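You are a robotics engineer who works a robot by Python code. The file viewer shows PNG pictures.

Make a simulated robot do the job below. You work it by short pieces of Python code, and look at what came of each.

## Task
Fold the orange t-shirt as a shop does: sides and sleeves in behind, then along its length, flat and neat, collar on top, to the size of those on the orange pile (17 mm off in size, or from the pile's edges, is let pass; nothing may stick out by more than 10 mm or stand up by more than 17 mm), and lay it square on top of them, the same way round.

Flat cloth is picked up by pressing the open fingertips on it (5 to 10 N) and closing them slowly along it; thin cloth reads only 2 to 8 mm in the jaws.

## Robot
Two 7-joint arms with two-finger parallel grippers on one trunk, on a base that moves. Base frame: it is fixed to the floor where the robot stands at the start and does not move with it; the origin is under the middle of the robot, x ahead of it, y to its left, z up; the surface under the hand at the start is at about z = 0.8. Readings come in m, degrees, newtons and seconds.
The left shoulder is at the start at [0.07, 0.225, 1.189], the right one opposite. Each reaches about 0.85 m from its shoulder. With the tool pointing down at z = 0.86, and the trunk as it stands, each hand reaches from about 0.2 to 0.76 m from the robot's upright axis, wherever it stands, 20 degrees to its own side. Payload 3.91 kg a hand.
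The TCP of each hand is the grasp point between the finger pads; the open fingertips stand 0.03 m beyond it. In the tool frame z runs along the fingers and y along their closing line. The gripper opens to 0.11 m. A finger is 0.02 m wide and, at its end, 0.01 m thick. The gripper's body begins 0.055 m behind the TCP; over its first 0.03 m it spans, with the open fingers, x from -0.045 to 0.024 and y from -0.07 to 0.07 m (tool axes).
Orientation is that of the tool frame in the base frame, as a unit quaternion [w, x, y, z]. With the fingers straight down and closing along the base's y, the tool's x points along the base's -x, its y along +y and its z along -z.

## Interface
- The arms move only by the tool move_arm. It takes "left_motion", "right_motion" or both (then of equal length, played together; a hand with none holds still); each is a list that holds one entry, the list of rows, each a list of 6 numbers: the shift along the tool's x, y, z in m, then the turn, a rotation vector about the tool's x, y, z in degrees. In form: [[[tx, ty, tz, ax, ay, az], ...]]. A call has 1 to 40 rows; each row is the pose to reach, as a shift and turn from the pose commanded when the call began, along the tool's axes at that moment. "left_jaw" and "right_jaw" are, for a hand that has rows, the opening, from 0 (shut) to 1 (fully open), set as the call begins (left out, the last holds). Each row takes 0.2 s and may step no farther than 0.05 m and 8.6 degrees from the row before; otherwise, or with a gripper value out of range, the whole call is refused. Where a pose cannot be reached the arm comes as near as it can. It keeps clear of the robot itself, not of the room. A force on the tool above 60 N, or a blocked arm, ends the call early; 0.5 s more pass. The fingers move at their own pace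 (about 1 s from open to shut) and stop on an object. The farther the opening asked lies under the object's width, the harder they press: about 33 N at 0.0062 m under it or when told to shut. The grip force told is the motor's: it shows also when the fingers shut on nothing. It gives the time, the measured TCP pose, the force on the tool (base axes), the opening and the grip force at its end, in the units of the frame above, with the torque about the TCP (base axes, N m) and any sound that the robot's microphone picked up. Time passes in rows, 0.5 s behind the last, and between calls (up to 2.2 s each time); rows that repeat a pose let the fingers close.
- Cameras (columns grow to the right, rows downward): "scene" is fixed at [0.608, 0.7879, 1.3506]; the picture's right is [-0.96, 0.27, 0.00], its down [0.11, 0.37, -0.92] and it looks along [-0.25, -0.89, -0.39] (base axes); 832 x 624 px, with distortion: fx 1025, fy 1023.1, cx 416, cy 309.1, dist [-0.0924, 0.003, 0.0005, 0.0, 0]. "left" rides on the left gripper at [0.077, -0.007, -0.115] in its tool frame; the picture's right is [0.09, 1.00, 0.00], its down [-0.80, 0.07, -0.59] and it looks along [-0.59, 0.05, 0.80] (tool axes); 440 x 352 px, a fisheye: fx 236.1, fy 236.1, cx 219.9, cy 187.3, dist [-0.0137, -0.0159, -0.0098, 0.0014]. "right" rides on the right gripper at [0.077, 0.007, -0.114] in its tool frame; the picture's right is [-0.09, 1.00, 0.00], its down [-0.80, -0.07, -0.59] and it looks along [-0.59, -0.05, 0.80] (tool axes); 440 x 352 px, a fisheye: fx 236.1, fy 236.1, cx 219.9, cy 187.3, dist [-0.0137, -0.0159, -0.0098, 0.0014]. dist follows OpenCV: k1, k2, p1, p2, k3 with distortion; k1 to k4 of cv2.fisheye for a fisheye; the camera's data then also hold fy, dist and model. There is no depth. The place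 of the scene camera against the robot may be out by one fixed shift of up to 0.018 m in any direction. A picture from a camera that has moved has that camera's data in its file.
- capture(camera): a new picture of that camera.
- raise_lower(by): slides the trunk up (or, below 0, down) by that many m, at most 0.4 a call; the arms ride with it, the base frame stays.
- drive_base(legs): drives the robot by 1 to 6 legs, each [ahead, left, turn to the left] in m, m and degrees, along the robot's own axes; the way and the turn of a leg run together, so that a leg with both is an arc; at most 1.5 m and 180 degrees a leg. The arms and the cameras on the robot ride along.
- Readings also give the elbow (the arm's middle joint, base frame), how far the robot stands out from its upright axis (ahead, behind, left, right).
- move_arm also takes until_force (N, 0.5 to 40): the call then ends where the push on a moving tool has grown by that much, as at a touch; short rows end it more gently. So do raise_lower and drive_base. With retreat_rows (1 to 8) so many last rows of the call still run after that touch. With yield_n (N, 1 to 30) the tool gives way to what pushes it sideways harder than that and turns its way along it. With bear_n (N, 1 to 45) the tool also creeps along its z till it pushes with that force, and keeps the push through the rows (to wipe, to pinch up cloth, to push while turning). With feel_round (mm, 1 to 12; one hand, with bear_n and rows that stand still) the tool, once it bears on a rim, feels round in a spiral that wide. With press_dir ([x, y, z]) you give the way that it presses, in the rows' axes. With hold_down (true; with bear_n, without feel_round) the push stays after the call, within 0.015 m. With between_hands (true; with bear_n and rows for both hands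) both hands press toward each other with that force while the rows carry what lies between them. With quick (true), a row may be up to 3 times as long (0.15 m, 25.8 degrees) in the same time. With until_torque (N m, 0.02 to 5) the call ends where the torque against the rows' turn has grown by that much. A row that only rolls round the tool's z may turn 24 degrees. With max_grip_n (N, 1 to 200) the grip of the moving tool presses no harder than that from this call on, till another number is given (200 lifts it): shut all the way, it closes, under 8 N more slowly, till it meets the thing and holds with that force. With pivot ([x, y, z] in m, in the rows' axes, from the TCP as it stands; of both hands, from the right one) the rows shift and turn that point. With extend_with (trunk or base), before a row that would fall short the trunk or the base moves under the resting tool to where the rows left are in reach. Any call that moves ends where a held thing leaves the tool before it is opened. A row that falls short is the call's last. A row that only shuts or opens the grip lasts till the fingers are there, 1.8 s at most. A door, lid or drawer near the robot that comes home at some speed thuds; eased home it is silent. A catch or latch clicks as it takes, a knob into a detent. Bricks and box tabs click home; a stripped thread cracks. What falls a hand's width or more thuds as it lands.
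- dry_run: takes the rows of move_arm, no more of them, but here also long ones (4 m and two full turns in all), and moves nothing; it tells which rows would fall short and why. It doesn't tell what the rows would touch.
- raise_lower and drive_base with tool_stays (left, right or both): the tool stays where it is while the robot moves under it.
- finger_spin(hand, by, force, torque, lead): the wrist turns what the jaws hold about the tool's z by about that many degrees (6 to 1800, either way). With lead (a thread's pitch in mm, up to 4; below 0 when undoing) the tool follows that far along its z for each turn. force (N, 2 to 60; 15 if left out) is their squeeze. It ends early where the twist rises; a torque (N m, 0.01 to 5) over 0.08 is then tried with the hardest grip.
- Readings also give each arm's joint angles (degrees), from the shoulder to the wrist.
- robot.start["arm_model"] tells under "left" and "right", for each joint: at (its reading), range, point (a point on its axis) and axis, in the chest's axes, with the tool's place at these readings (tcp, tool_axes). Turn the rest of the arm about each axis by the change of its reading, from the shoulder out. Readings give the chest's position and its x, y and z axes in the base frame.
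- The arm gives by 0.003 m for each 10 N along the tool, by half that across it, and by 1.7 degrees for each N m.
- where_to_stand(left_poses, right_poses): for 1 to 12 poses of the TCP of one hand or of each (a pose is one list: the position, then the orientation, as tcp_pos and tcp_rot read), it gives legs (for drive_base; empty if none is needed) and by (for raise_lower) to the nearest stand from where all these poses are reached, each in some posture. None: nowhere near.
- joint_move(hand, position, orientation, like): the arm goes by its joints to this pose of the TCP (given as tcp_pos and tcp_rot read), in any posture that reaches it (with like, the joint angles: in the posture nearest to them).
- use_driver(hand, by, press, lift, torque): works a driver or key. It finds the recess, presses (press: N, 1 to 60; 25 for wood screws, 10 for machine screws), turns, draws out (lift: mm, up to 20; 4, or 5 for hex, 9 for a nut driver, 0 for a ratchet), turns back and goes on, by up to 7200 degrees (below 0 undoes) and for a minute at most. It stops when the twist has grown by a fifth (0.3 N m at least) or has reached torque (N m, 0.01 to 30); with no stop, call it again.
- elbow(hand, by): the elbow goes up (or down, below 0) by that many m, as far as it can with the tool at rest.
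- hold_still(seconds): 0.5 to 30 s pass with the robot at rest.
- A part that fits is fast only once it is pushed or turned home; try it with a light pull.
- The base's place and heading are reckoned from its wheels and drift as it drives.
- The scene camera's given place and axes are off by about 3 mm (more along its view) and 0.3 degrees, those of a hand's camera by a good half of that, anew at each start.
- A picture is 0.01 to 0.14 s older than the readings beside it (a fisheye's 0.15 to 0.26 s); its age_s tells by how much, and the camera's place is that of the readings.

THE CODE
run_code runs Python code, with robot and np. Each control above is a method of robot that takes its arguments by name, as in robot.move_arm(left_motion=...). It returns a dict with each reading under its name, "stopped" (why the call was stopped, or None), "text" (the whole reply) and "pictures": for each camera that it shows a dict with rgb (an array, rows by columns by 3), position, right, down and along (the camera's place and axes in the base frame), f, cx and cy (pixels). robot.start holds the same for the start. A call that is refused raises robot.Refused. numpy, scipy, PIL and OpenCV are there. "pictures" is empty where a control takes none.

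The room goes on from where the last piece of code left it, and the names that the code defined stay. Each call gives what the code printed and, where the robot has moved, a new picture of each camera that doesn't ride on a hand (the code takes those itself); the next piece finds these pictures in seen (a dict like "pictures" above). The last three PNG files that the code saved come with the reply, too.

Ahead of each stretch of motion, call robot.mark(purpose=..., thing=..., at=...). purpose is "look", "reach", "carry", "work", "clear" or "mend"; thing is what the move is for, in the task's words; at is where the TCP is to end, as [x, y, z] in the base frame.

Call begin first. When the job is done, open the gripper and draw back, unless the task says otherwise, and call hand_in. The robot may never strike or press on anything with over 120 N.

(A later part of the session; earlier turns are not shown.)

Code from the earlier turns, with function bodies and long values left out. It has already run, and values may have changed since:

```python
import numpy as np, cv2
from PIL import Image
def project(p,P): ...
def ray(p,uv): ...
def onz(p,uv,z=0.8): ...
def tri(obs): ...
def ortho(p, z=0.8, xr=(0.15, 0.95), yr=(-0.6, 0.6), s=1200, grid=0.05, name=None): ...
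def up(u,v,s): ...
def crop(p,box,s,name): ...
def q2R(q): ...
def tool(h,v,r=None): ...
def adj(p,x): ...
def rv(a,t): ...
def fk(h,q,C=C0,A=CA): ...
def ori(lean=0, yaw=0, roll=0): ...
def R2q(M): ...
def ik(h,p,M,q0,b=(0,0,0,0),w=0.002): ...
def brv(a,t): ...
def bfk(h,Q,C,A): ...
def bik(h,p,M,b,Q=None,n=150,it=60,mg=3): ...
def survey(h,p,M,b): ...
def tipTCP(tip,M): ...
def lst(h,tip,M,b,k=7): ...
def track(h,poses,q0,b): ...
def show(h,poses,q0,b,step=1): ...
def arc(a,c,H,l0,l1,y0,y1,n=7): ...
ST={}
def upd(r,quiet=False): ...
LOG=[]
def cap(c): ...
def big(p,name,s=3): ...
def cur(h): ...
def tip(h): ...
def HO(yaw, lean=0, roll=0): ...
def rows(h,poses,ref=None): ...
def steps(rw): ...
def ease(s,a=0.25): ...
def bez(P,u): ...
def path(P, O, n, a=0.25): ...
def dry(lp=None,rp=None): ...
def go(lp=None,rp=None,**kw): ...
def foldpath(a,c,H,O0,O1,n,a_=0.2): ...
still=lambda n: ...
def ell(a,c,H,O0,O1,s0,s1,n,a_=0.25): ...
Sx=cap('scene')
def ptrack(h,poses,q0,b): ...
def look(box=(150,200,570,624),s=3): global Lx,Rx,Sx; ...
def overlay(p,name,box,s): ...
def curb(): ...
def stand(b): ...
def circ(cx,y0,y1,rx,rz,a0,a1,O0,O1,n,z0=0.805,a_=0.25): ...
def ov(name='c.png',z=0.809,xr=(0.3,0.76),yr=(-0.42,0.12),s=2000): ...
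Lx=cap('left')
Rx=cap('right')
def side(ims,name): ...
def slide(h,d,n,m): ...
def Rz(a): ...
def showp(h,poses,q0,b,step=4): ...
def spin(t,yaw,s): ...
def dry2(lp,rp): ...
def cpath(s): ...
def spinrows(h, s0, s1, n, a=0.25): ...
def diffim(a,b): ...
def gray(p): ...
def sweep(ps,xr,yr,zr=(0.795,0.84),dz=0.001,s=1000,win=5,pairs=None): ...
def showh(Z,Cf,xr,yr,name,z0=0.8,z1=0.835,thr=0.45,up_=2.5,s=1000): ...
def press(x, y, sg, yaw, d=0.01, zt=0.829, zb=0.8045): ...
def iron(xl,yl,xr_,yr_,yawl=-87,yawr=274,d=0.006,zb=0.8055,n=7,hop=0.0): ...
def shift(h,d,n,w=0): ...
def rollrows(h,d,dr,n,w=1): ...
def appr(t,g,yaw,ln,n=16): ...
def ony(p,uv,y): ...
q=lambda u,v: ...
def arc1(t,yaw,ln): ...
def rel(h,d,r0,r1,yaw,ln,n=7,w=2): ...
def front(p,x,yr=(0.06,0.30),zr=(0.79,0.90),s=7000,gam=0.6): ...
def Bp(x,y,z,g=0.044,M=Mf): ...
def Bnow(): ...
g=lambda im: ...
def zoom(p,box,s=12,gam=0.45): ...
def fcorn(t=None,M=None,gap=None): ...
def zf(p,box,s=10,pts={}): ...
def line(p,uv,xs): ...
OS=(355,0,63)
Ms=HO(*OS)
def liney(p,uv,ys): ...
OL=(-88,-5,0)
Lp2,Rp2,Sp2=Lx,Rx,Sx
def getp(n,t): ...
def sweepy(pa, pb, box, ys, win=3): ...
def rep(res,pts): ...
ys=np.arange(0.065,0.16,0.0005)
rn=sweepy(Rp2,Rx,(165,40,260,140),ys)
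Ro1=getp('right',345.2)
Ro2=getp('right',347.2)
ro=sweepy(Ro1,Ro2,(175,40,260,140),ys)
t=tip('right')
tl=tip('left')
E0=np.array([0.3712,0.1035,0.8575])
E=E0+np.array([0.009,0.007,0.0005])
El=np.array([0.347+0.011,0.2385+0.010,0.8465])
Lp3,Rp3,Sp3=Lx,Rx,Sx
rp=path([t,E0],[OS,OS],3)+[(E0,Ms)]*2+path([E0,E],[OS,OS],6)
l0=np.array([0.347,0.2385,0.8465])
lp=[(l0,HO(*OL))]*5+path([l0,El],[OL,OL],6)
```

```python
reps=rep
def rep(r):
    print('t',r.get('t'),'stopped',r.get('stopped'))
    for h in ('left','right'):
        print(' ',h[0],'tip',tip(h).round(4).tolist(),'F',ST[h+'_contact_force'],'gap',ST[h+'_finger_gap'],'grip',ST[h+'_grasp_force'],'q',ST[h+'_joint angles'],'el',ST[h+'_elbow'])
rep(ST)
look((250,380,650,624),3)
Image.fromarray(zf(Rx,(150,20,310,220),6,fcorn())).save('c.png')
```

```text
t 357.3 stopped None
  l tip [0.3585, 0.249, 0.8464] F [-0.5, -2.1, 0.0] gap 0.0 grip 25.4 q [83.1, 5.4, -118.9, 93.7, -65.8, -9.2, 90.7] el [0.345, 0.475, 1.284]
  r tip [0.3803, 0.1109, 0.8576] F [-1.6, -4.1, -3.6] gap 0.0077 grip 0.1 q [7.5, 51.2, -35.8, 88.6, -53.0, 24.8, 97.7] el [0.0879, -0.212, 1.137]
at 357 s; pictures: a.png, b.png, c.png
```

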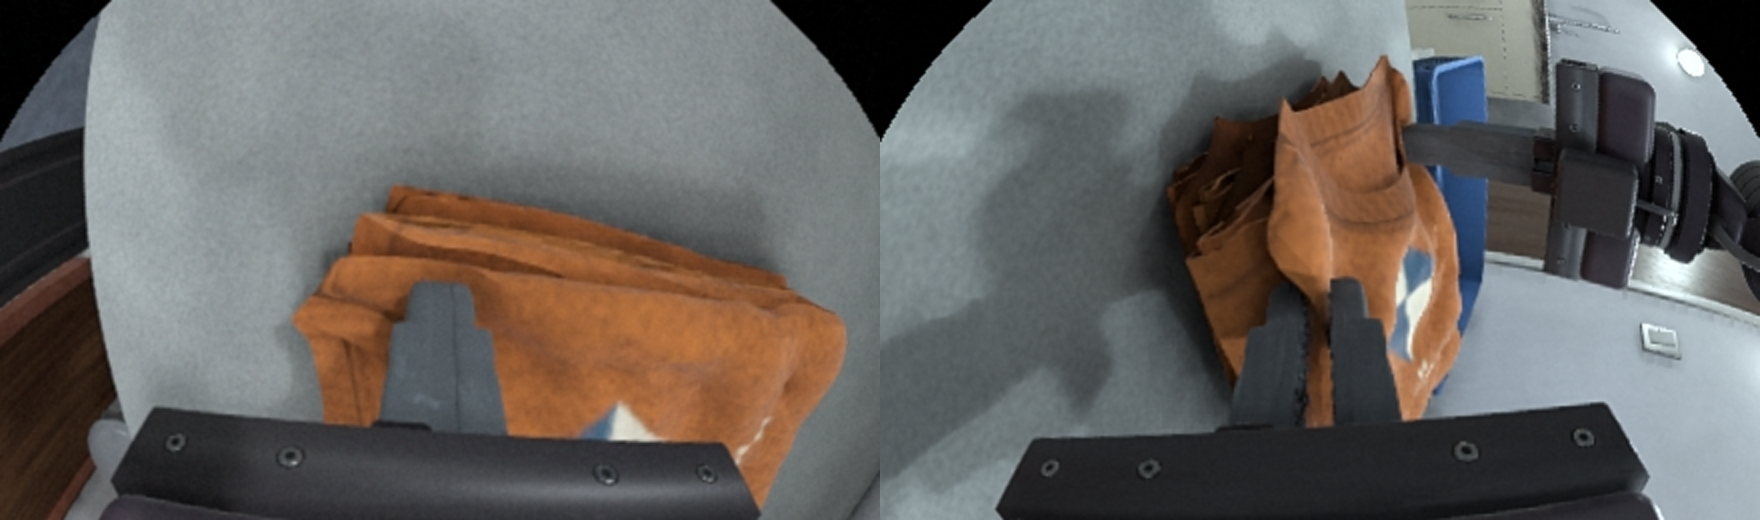

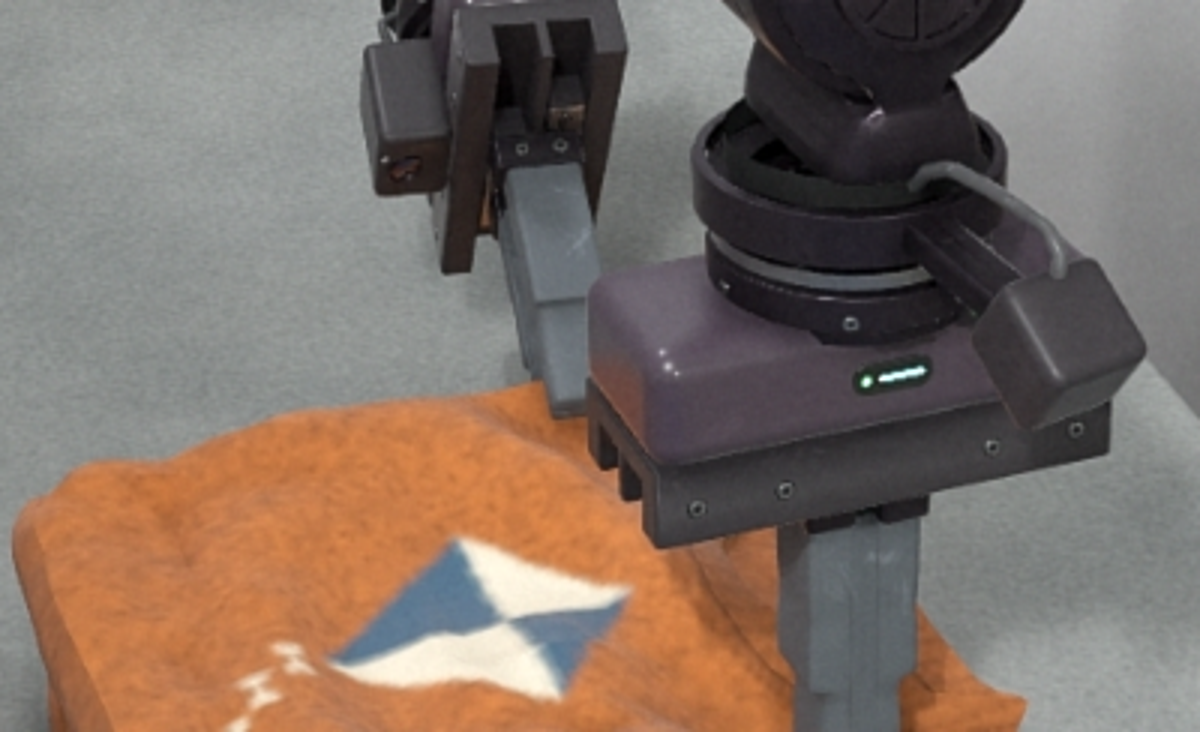

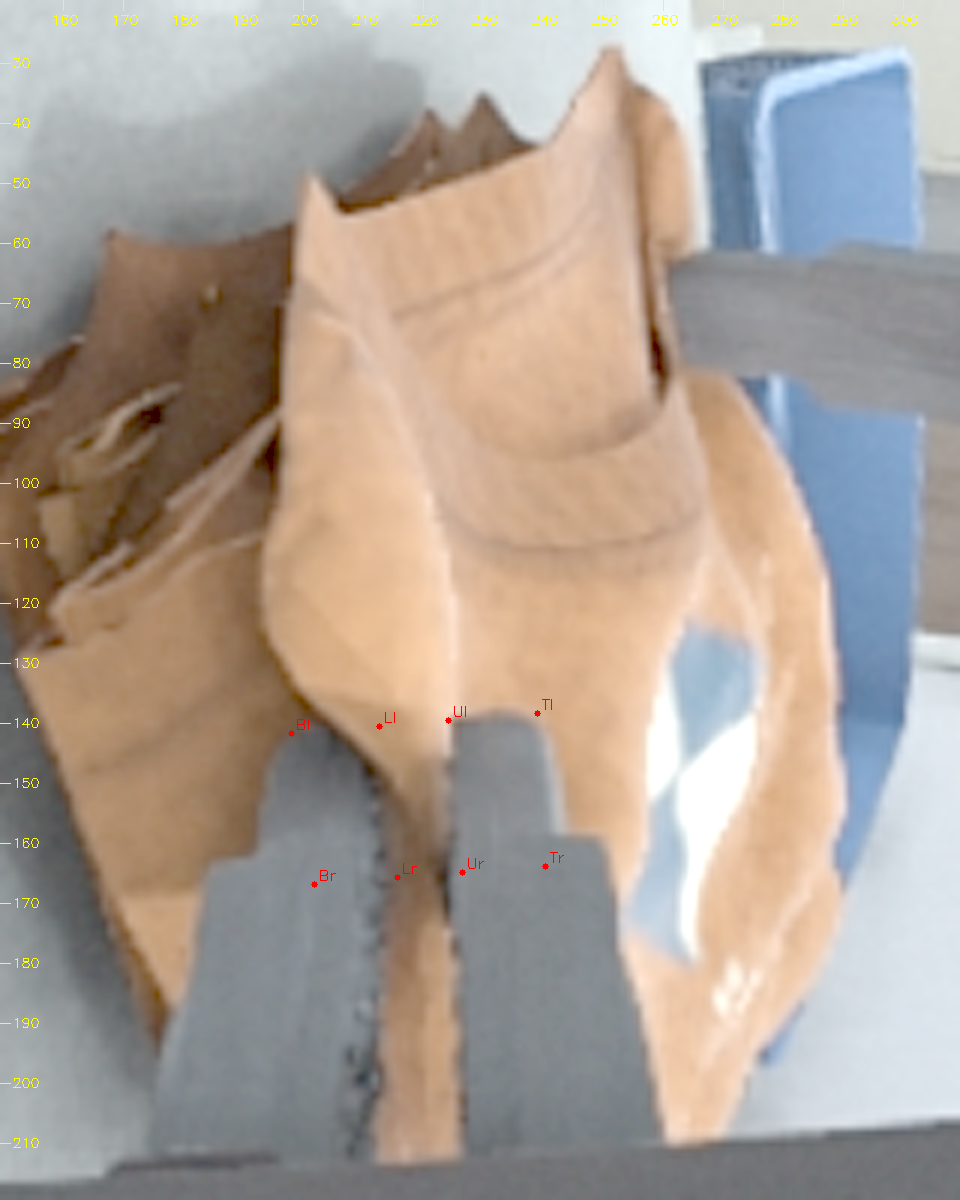

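```python
Lp4,Rp4,Sp4=Lx,Rx,Sx
ims=[g(ortho(p,0.855,(0.28,0.56),(0.19,0.30),4000,0.01)) if False else ortho(p,0.855,(0.28,0.56),(0.19,0.30),4000,0.01) for p in (Lp3,Lp4)]
ims+=[ortho(p,0.842,(0.28,0.56),(0.19,0.30),4000,0.01) for p in (Lp3,Lp4)]
Image.fromarray(np.clip((np.hstack(ims)/255.)**0.7*280,0,255).astype(np.uint8)).save('c.png')
Image.fromarray(np.vstack([zoom(Sp3,(240,470,610,624),4),zoom(Sx,(240,470,610,624),4)])).save('d.png')
```

```text
at 357 s; pictures: c.png, d.png
```

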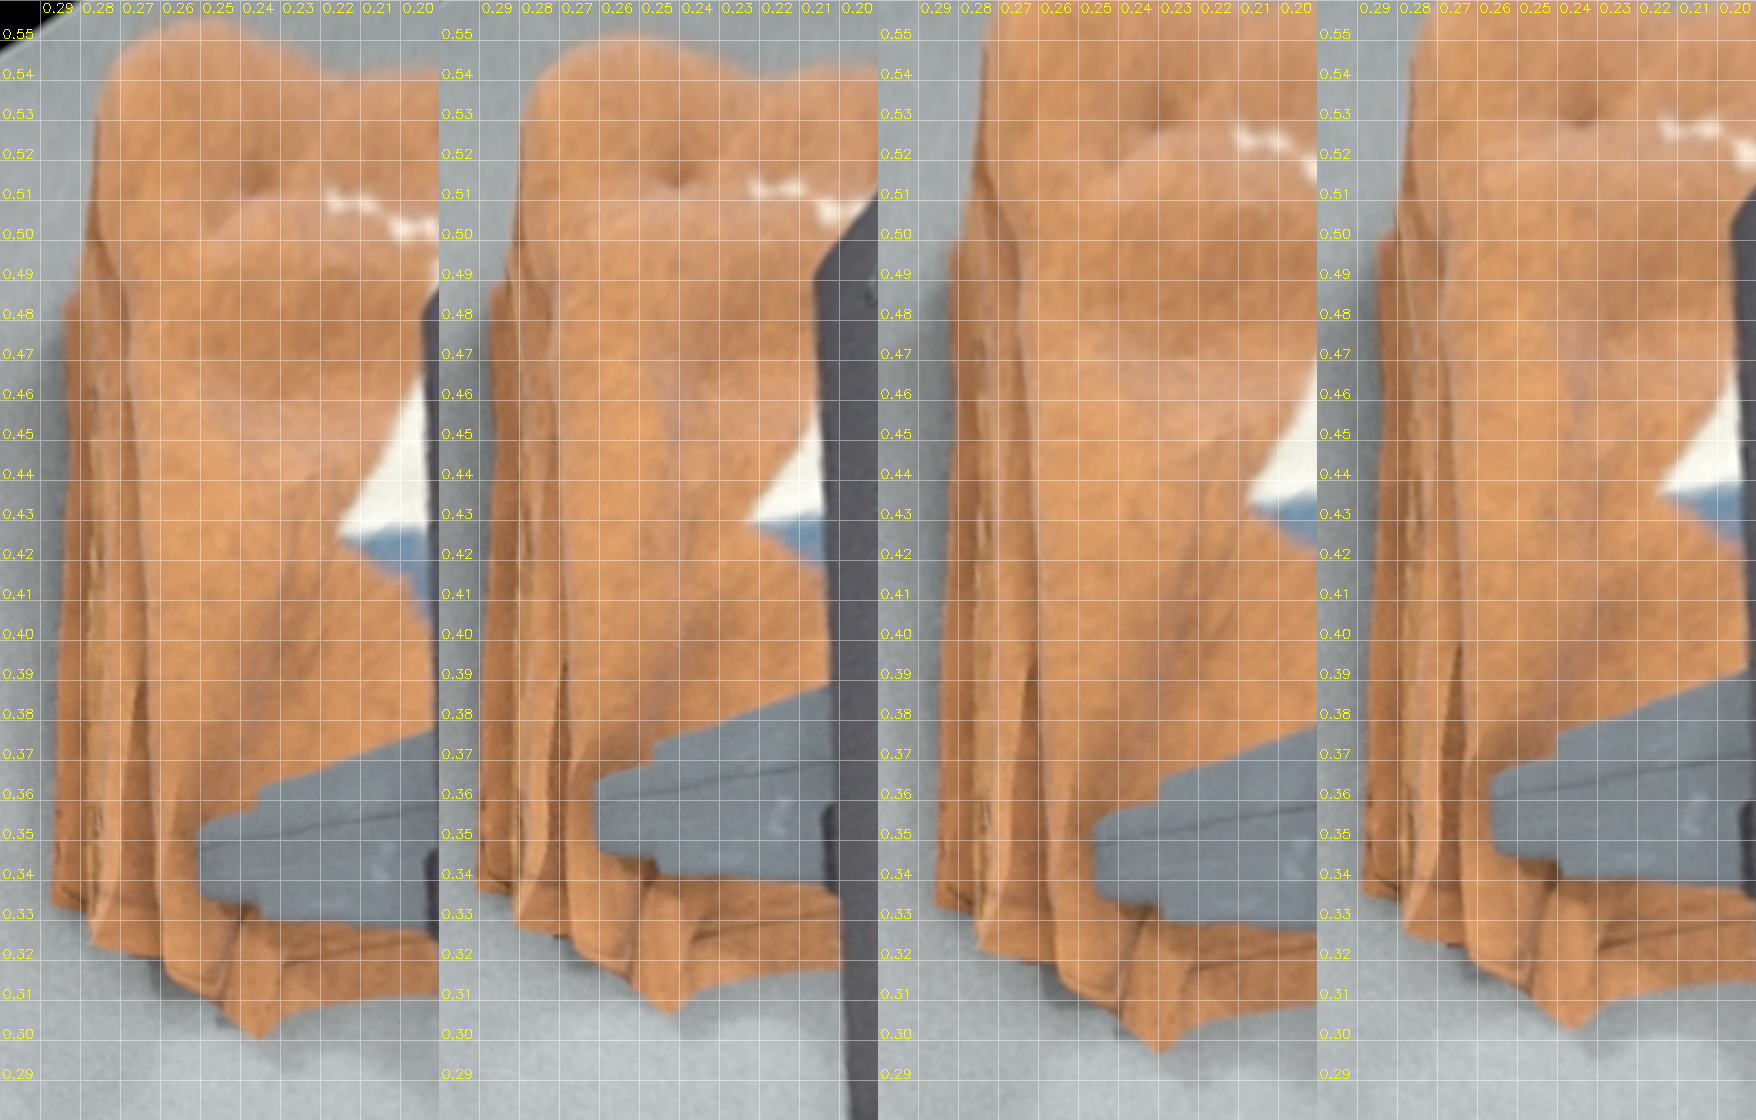

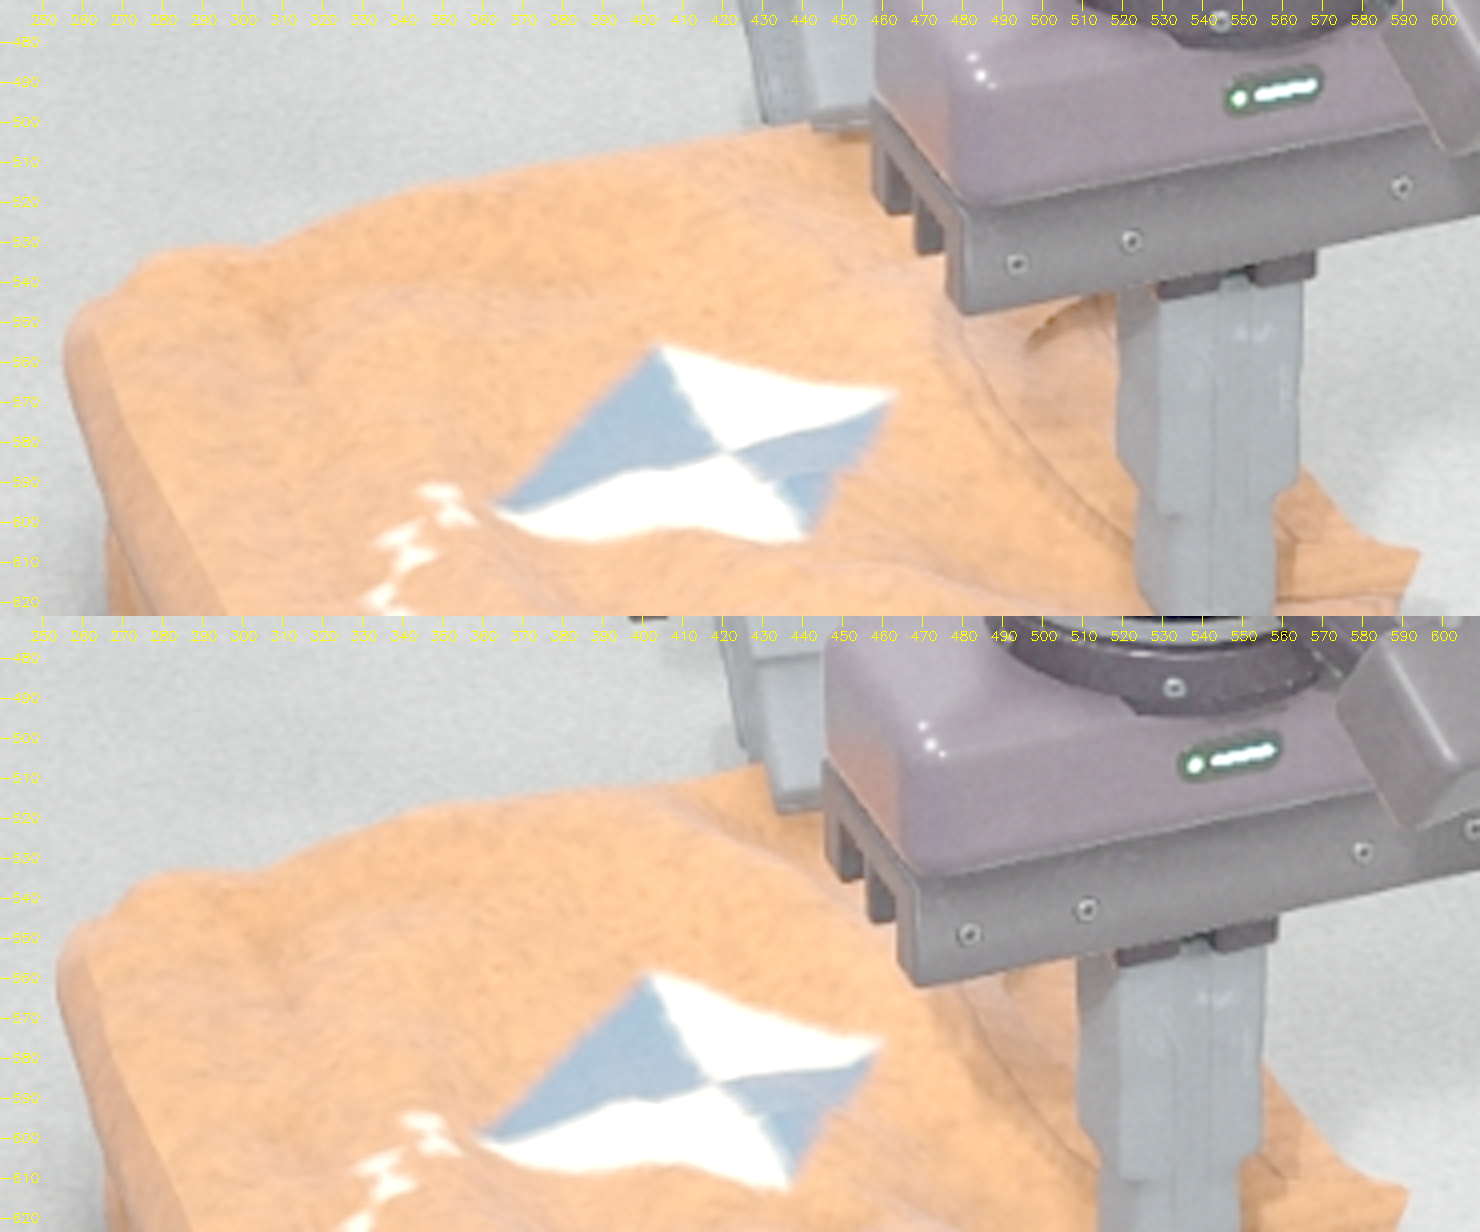

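```python
print('collar R now',liney(Rx,(201.5,48.5),[0.125,0.13,0.135,0.14,0.145]))
print('collar R before',liney(Rp3,(193.5,53),[0.12,0.125,0.13,0.135,0.14]))
print('collar L',tri([(Rx,(251.5,27.5)),(Lx,(147.5,160))]), tri([(Rp3,(251,30.5)),(Lp3,(153.5,157))]))
print('corner now',liney(Rx,(193,118),[0.09,0.095,0.10]),'before',liney(Rp3,(183.5,113),[0.085,0.09,0.095]))
print('pile collar R',liney(Rx,(168,58),[0.13,0.137,0.14]),liney(Rp3,(175,65),[0.13,0.137,0.14]))
print('hem corner',liney(Rx,(152,128),[0.085,0.09]),liney(Rp3,(157,129),[0.085,0.09]))
Image.fromarray(np.hstack([zoom(Lx,(135,95,235,215),8),zoom(Rx,(140,20,240,140),8)])).save('c.png')
```

```text
collar R now [[0.31, 0.125, 0.8482], [0.3107, 0.13, 0.8452], [0.3114, 0.135, 0.8421], [0.312, 0.14, 0.839], [0.3127, 0.145, 0.836]]
collar R before [[0.3043, 0.12, 0.8406], [0.305, 0.125, 0.8373], [0.3058, 0.13, 0.8339], [0.3066, 0.135, 0.8306], [0.3073, 0.14, 0.8272]]
collar L (array([0.30435395, 0.23631231, 0.8432054 ]), [0.0002, 0.0002]) (array([0.29822003, 0.22867131, 0.84276033]), [0.0003, 0.0003])
corner now [[0.3436, 0.09, 0.8569], [0.3462, 0.095, 0.8532], [0.3488, 0.1, 0.8494]] before [[0.3337, 0.085, 0.85], [0.3362, 0.09, 0.8459], [0.3387, 0.095, 0.8419]]
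pile collar R [[0.3147, 0.13, 0.8159], [0.3158, 0.137, 0.8101], [0.3163, 0.14, 0.8076]] [[0.3139, 0.13, 0.8153], [0.3154, 0.137, 0.8097], [0.316, 0.14, 0.8073]]
hem corner [[0.3493, 0.085, 0.8282], [0.3524, 0.09, 0.8227]] [[0.3464, 0.085, 0.8249], [0.3496, 0.09, 0.8196]]
at 357 s; pictures: c.png
```

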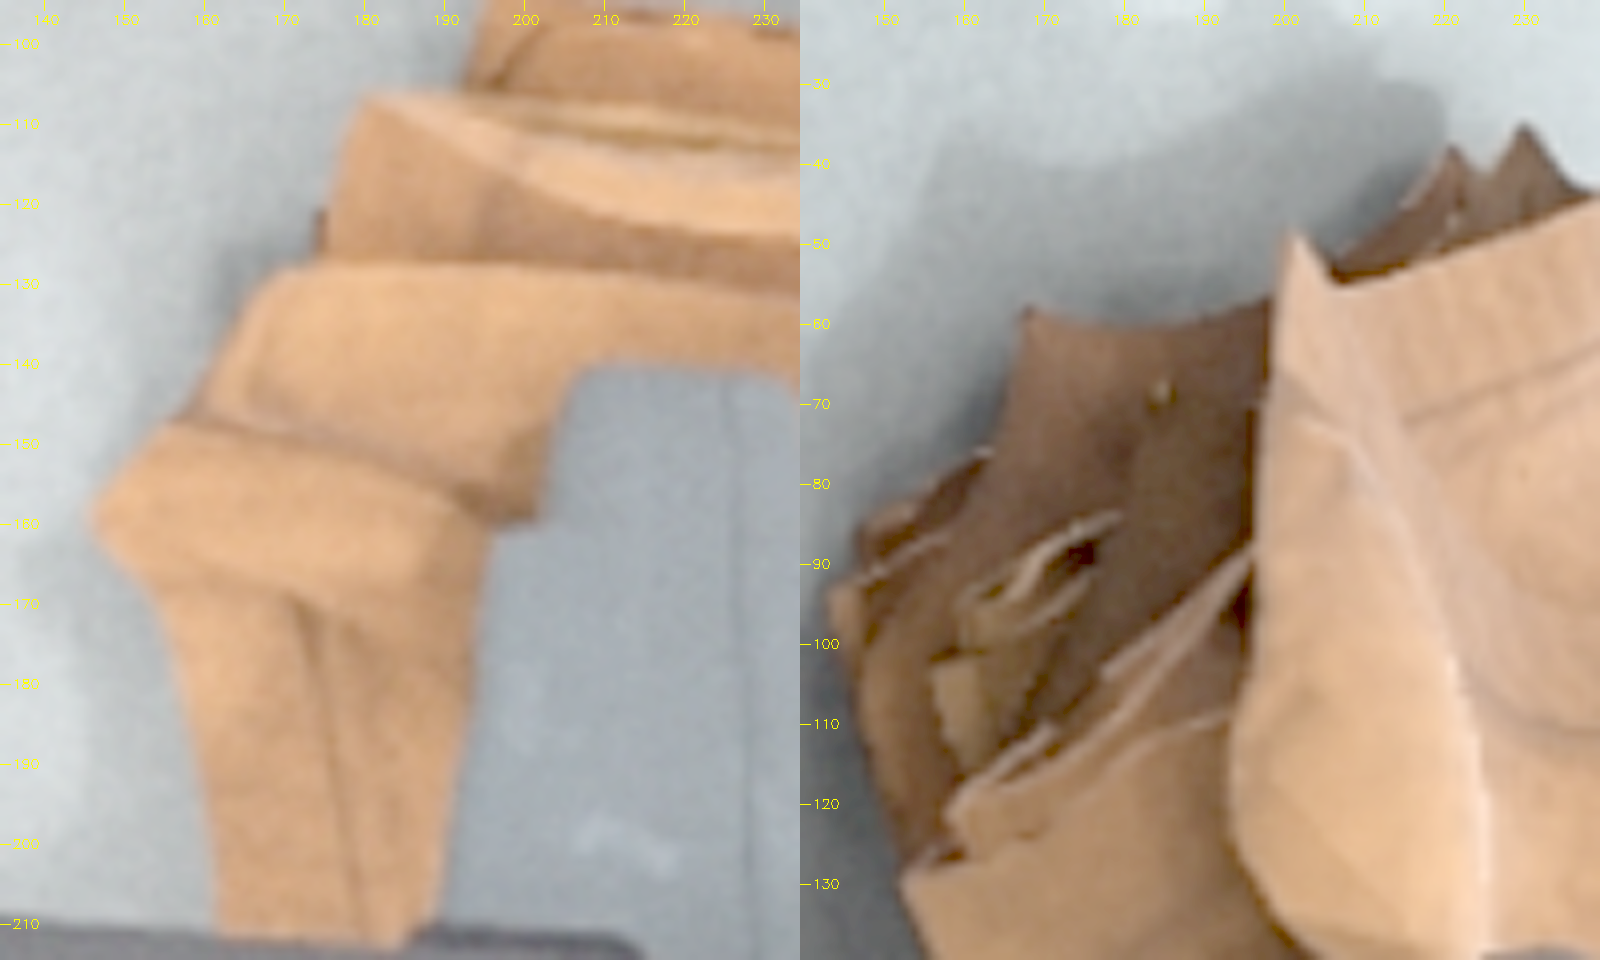

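```python
t=tip('right');tl=tip('left')
E=np.array([0.3855,0.1135,0.858]);El=np.array([0.3665,0.2535,0.8475])
robot.mark(purpose='work',thing='top half of the orange t-shirt',at=(E-0.03*Ms[:,2]).tolist())
r=go(path([tl,El],[OL,OL],5),path([t,E],[OS,OS],5))
look((250,380,650,624),3)
ims=[ortho(p,0.855,(0.28,0.56),(0.19,0.30),4000,0.01) for p in (Lp4,Lx)]
ims+=[ortho(p,0.842,(0.28,0.56),(0.19,0.30),4000,0.01) for p in (Lp4,Lx)]
Image.fromarray(np.clip((np.hstack(ims)/255.)**0.7*280,0,255).astype(np.uint8)).save('c.png')
```

```text
t 358.8 stopped None
  l tip [0.3662, 0.253, 0.8477] F [-1.0, -1.6, 0.4] gap 0.0 grip 24.9 q [83.6, 5.8, -118.9, 93.3, -65.9, -9.2, 89.9] el [0.345, 0.477, 1.287]
  r tip [0.3855, 0.1132, 0.8583] F [0.0, -3.7, -2.2] gap 0.0077 grip 0.1 q [9.1, 50.5, -36.6, 87.6, -53.8, 24.7, 97.0] el [0.093, -0.209, 1.135]
at 359 s; pictures: scene, a.png, b.png, c.png
```

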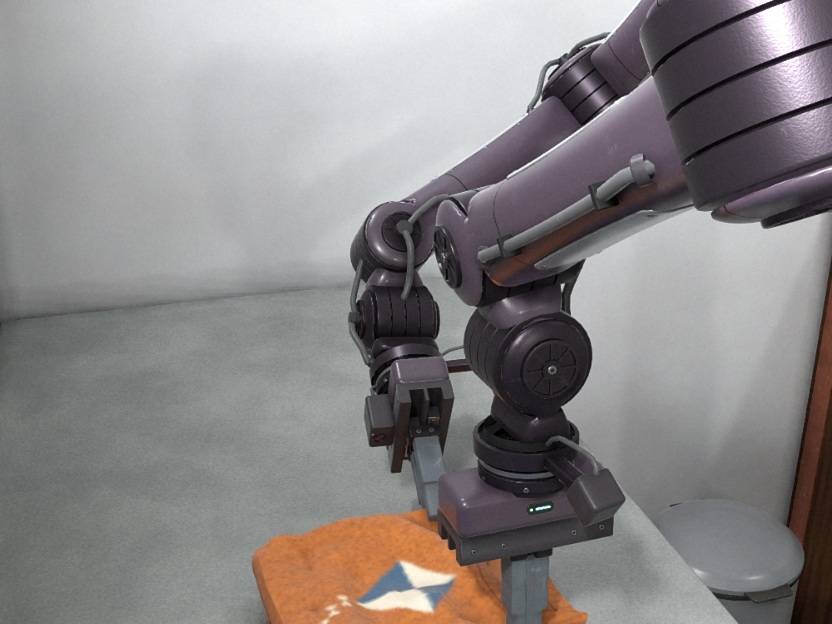

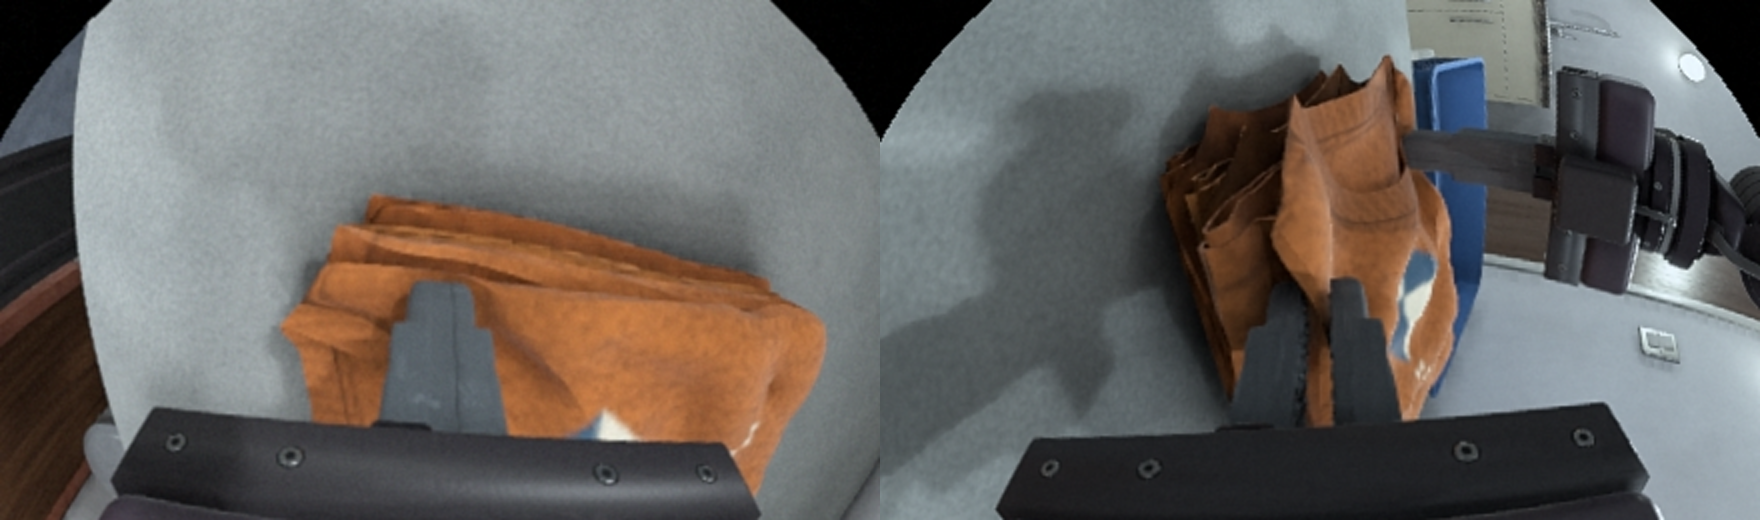

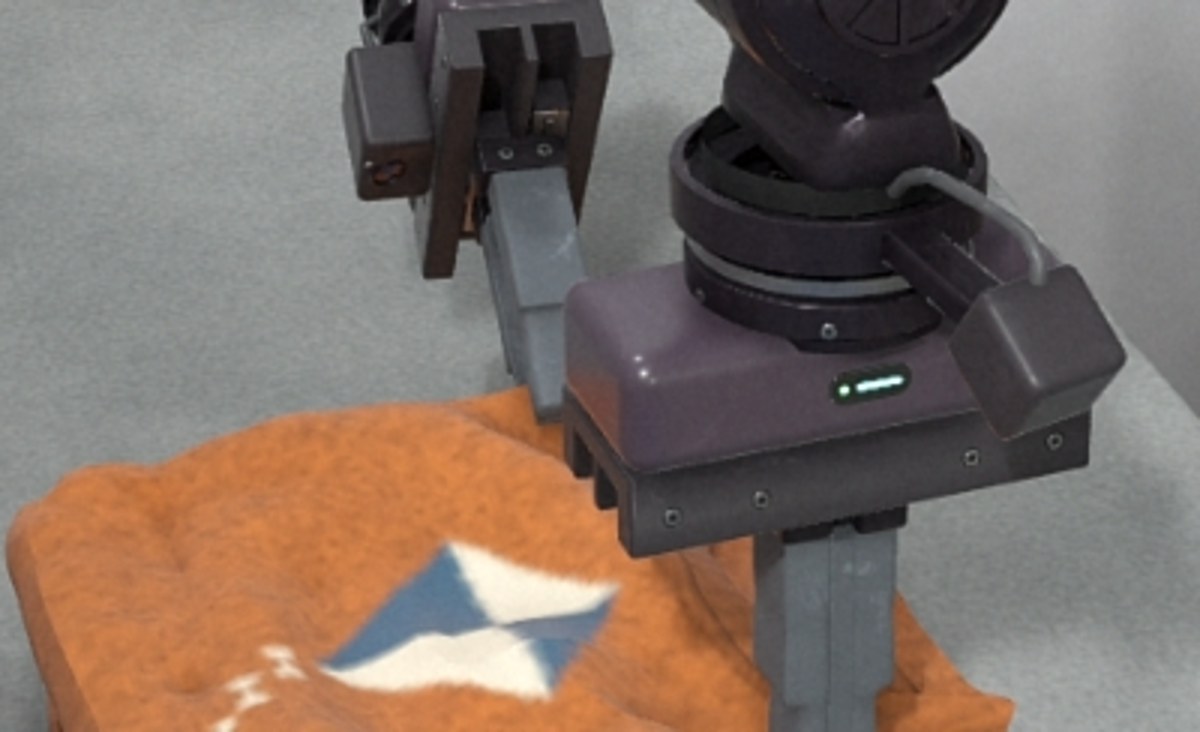

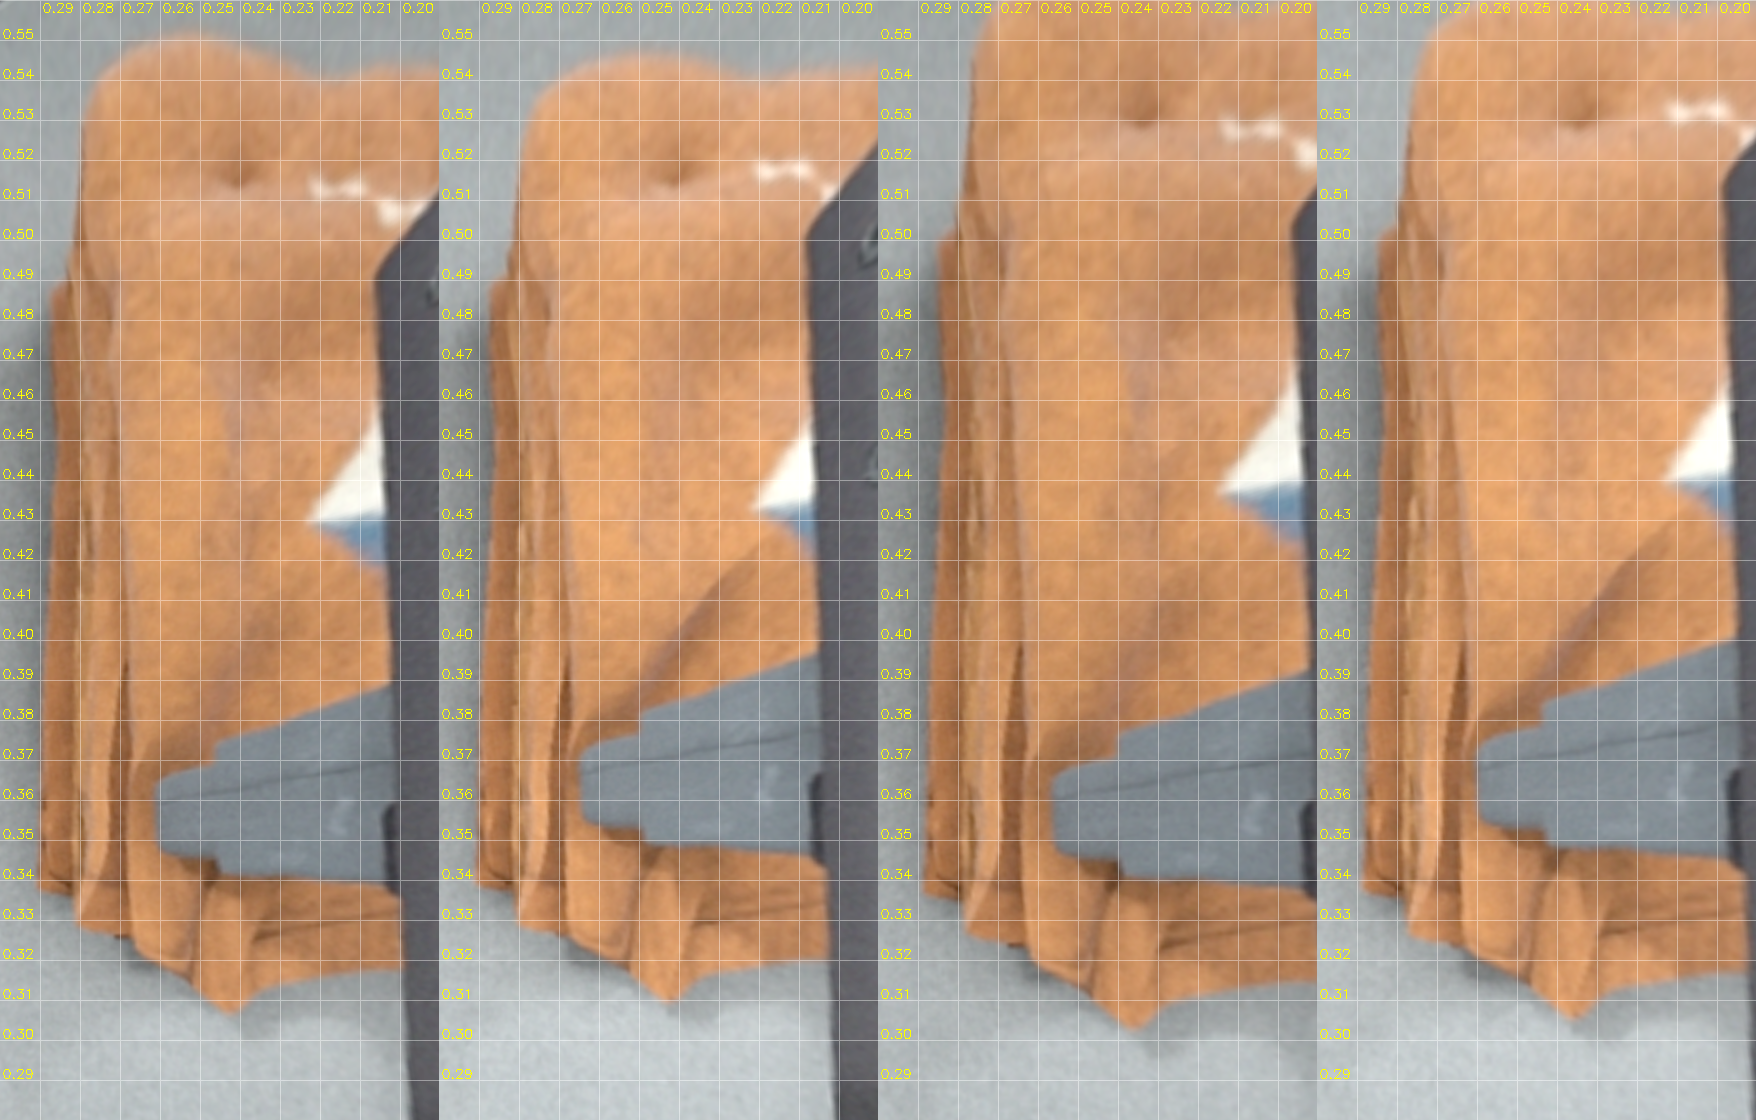

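```python
Lp5,Rp5,Sp5=Lx,Rx,Sx
Image.fromarray(np.hstack([zf(p,(130,20,270,215),6) for p in (Rp4,Rx)])).save('c.png')
```

```text
at 359 s; pictures: c.png
```

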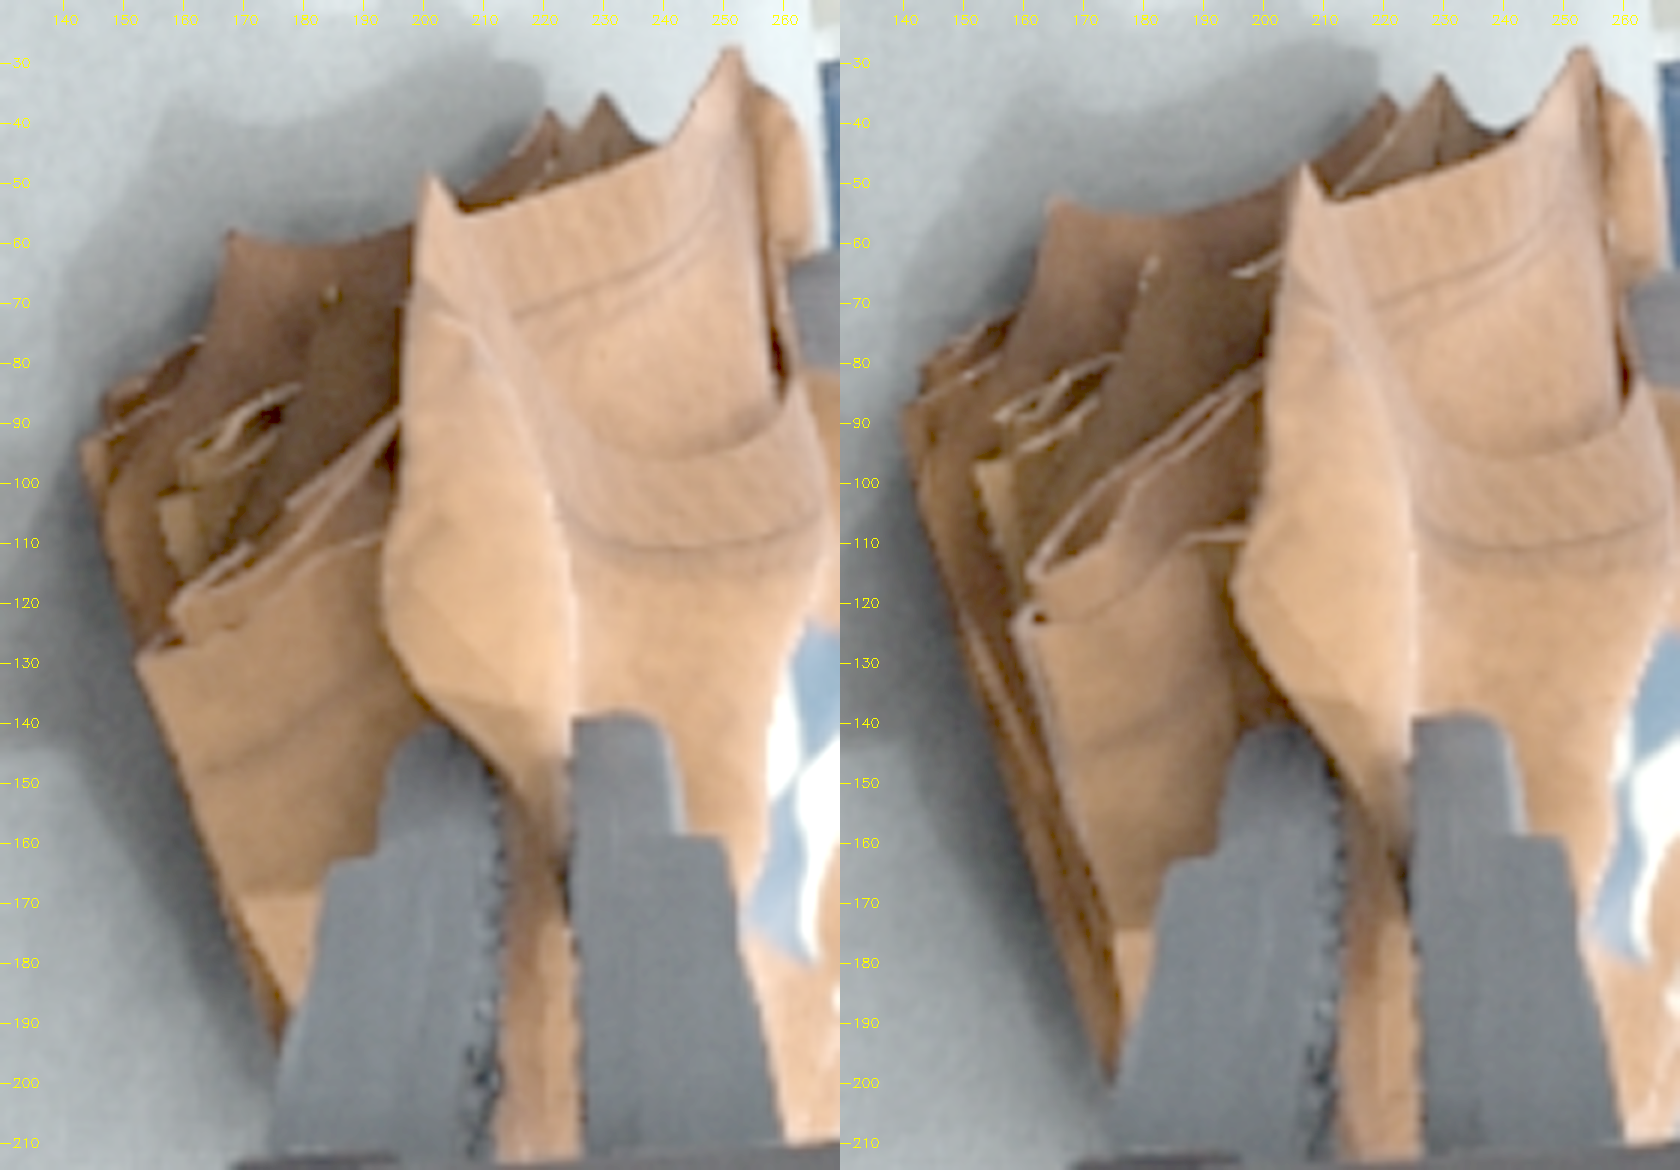

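```python
t=tip('right');tl=tip('left')
t1=t+Ms[:,1]*0.006
E=np.array([0.380,0.066,0.876]);El=np.array([0.385,0.235,0.905]);OL2=(-88,-8,5)
robot.mark(purpose='clear',thing='top half of the orange t-shirt',at=(E-0.03*Ms[:,2]).tolist())
rp=path([t,t1],[OS,OS],3)+path([t1,t1+np.array([-0.002,-0.025,0.004]),E],[OS,OS],8)+[(E,Ms)]*3
lp=[(tl,HO(*OL))]*7+path([tl,tl+np.array([0,0,0.035]),El],[OL,OL,OL2],7)
r=go(lp,rp,right_jaw=0.020/0.11)
look((250,380,650,624),3)
Image.fromarray(zf(Rx,(150,20,310,220),6)).save('c.png')
```

```text
t 362.1 stopped None
  l tip [0.3849, 0.2357, 0.9049] F [-0.2, -0.7, -0.1] gap 0.0 grip 25.0 q [89.4, 1.8, -114.3, 95.3, -74.4, -8.4, 96.1] el [0.348, 0.456, 1.319]
  r tip [0.3799, 0.0662, 0.8755] F [0.6, 0.1, -0.8] gap 0.0197 grip 0.2 q [6.4, 56.9, -32.9, 89.0, -55.5, 29.8, 97.1] el [0.082, -0.23, 1.16]
at 362 s; pictures: scene, a.png, b.png, c.png
```

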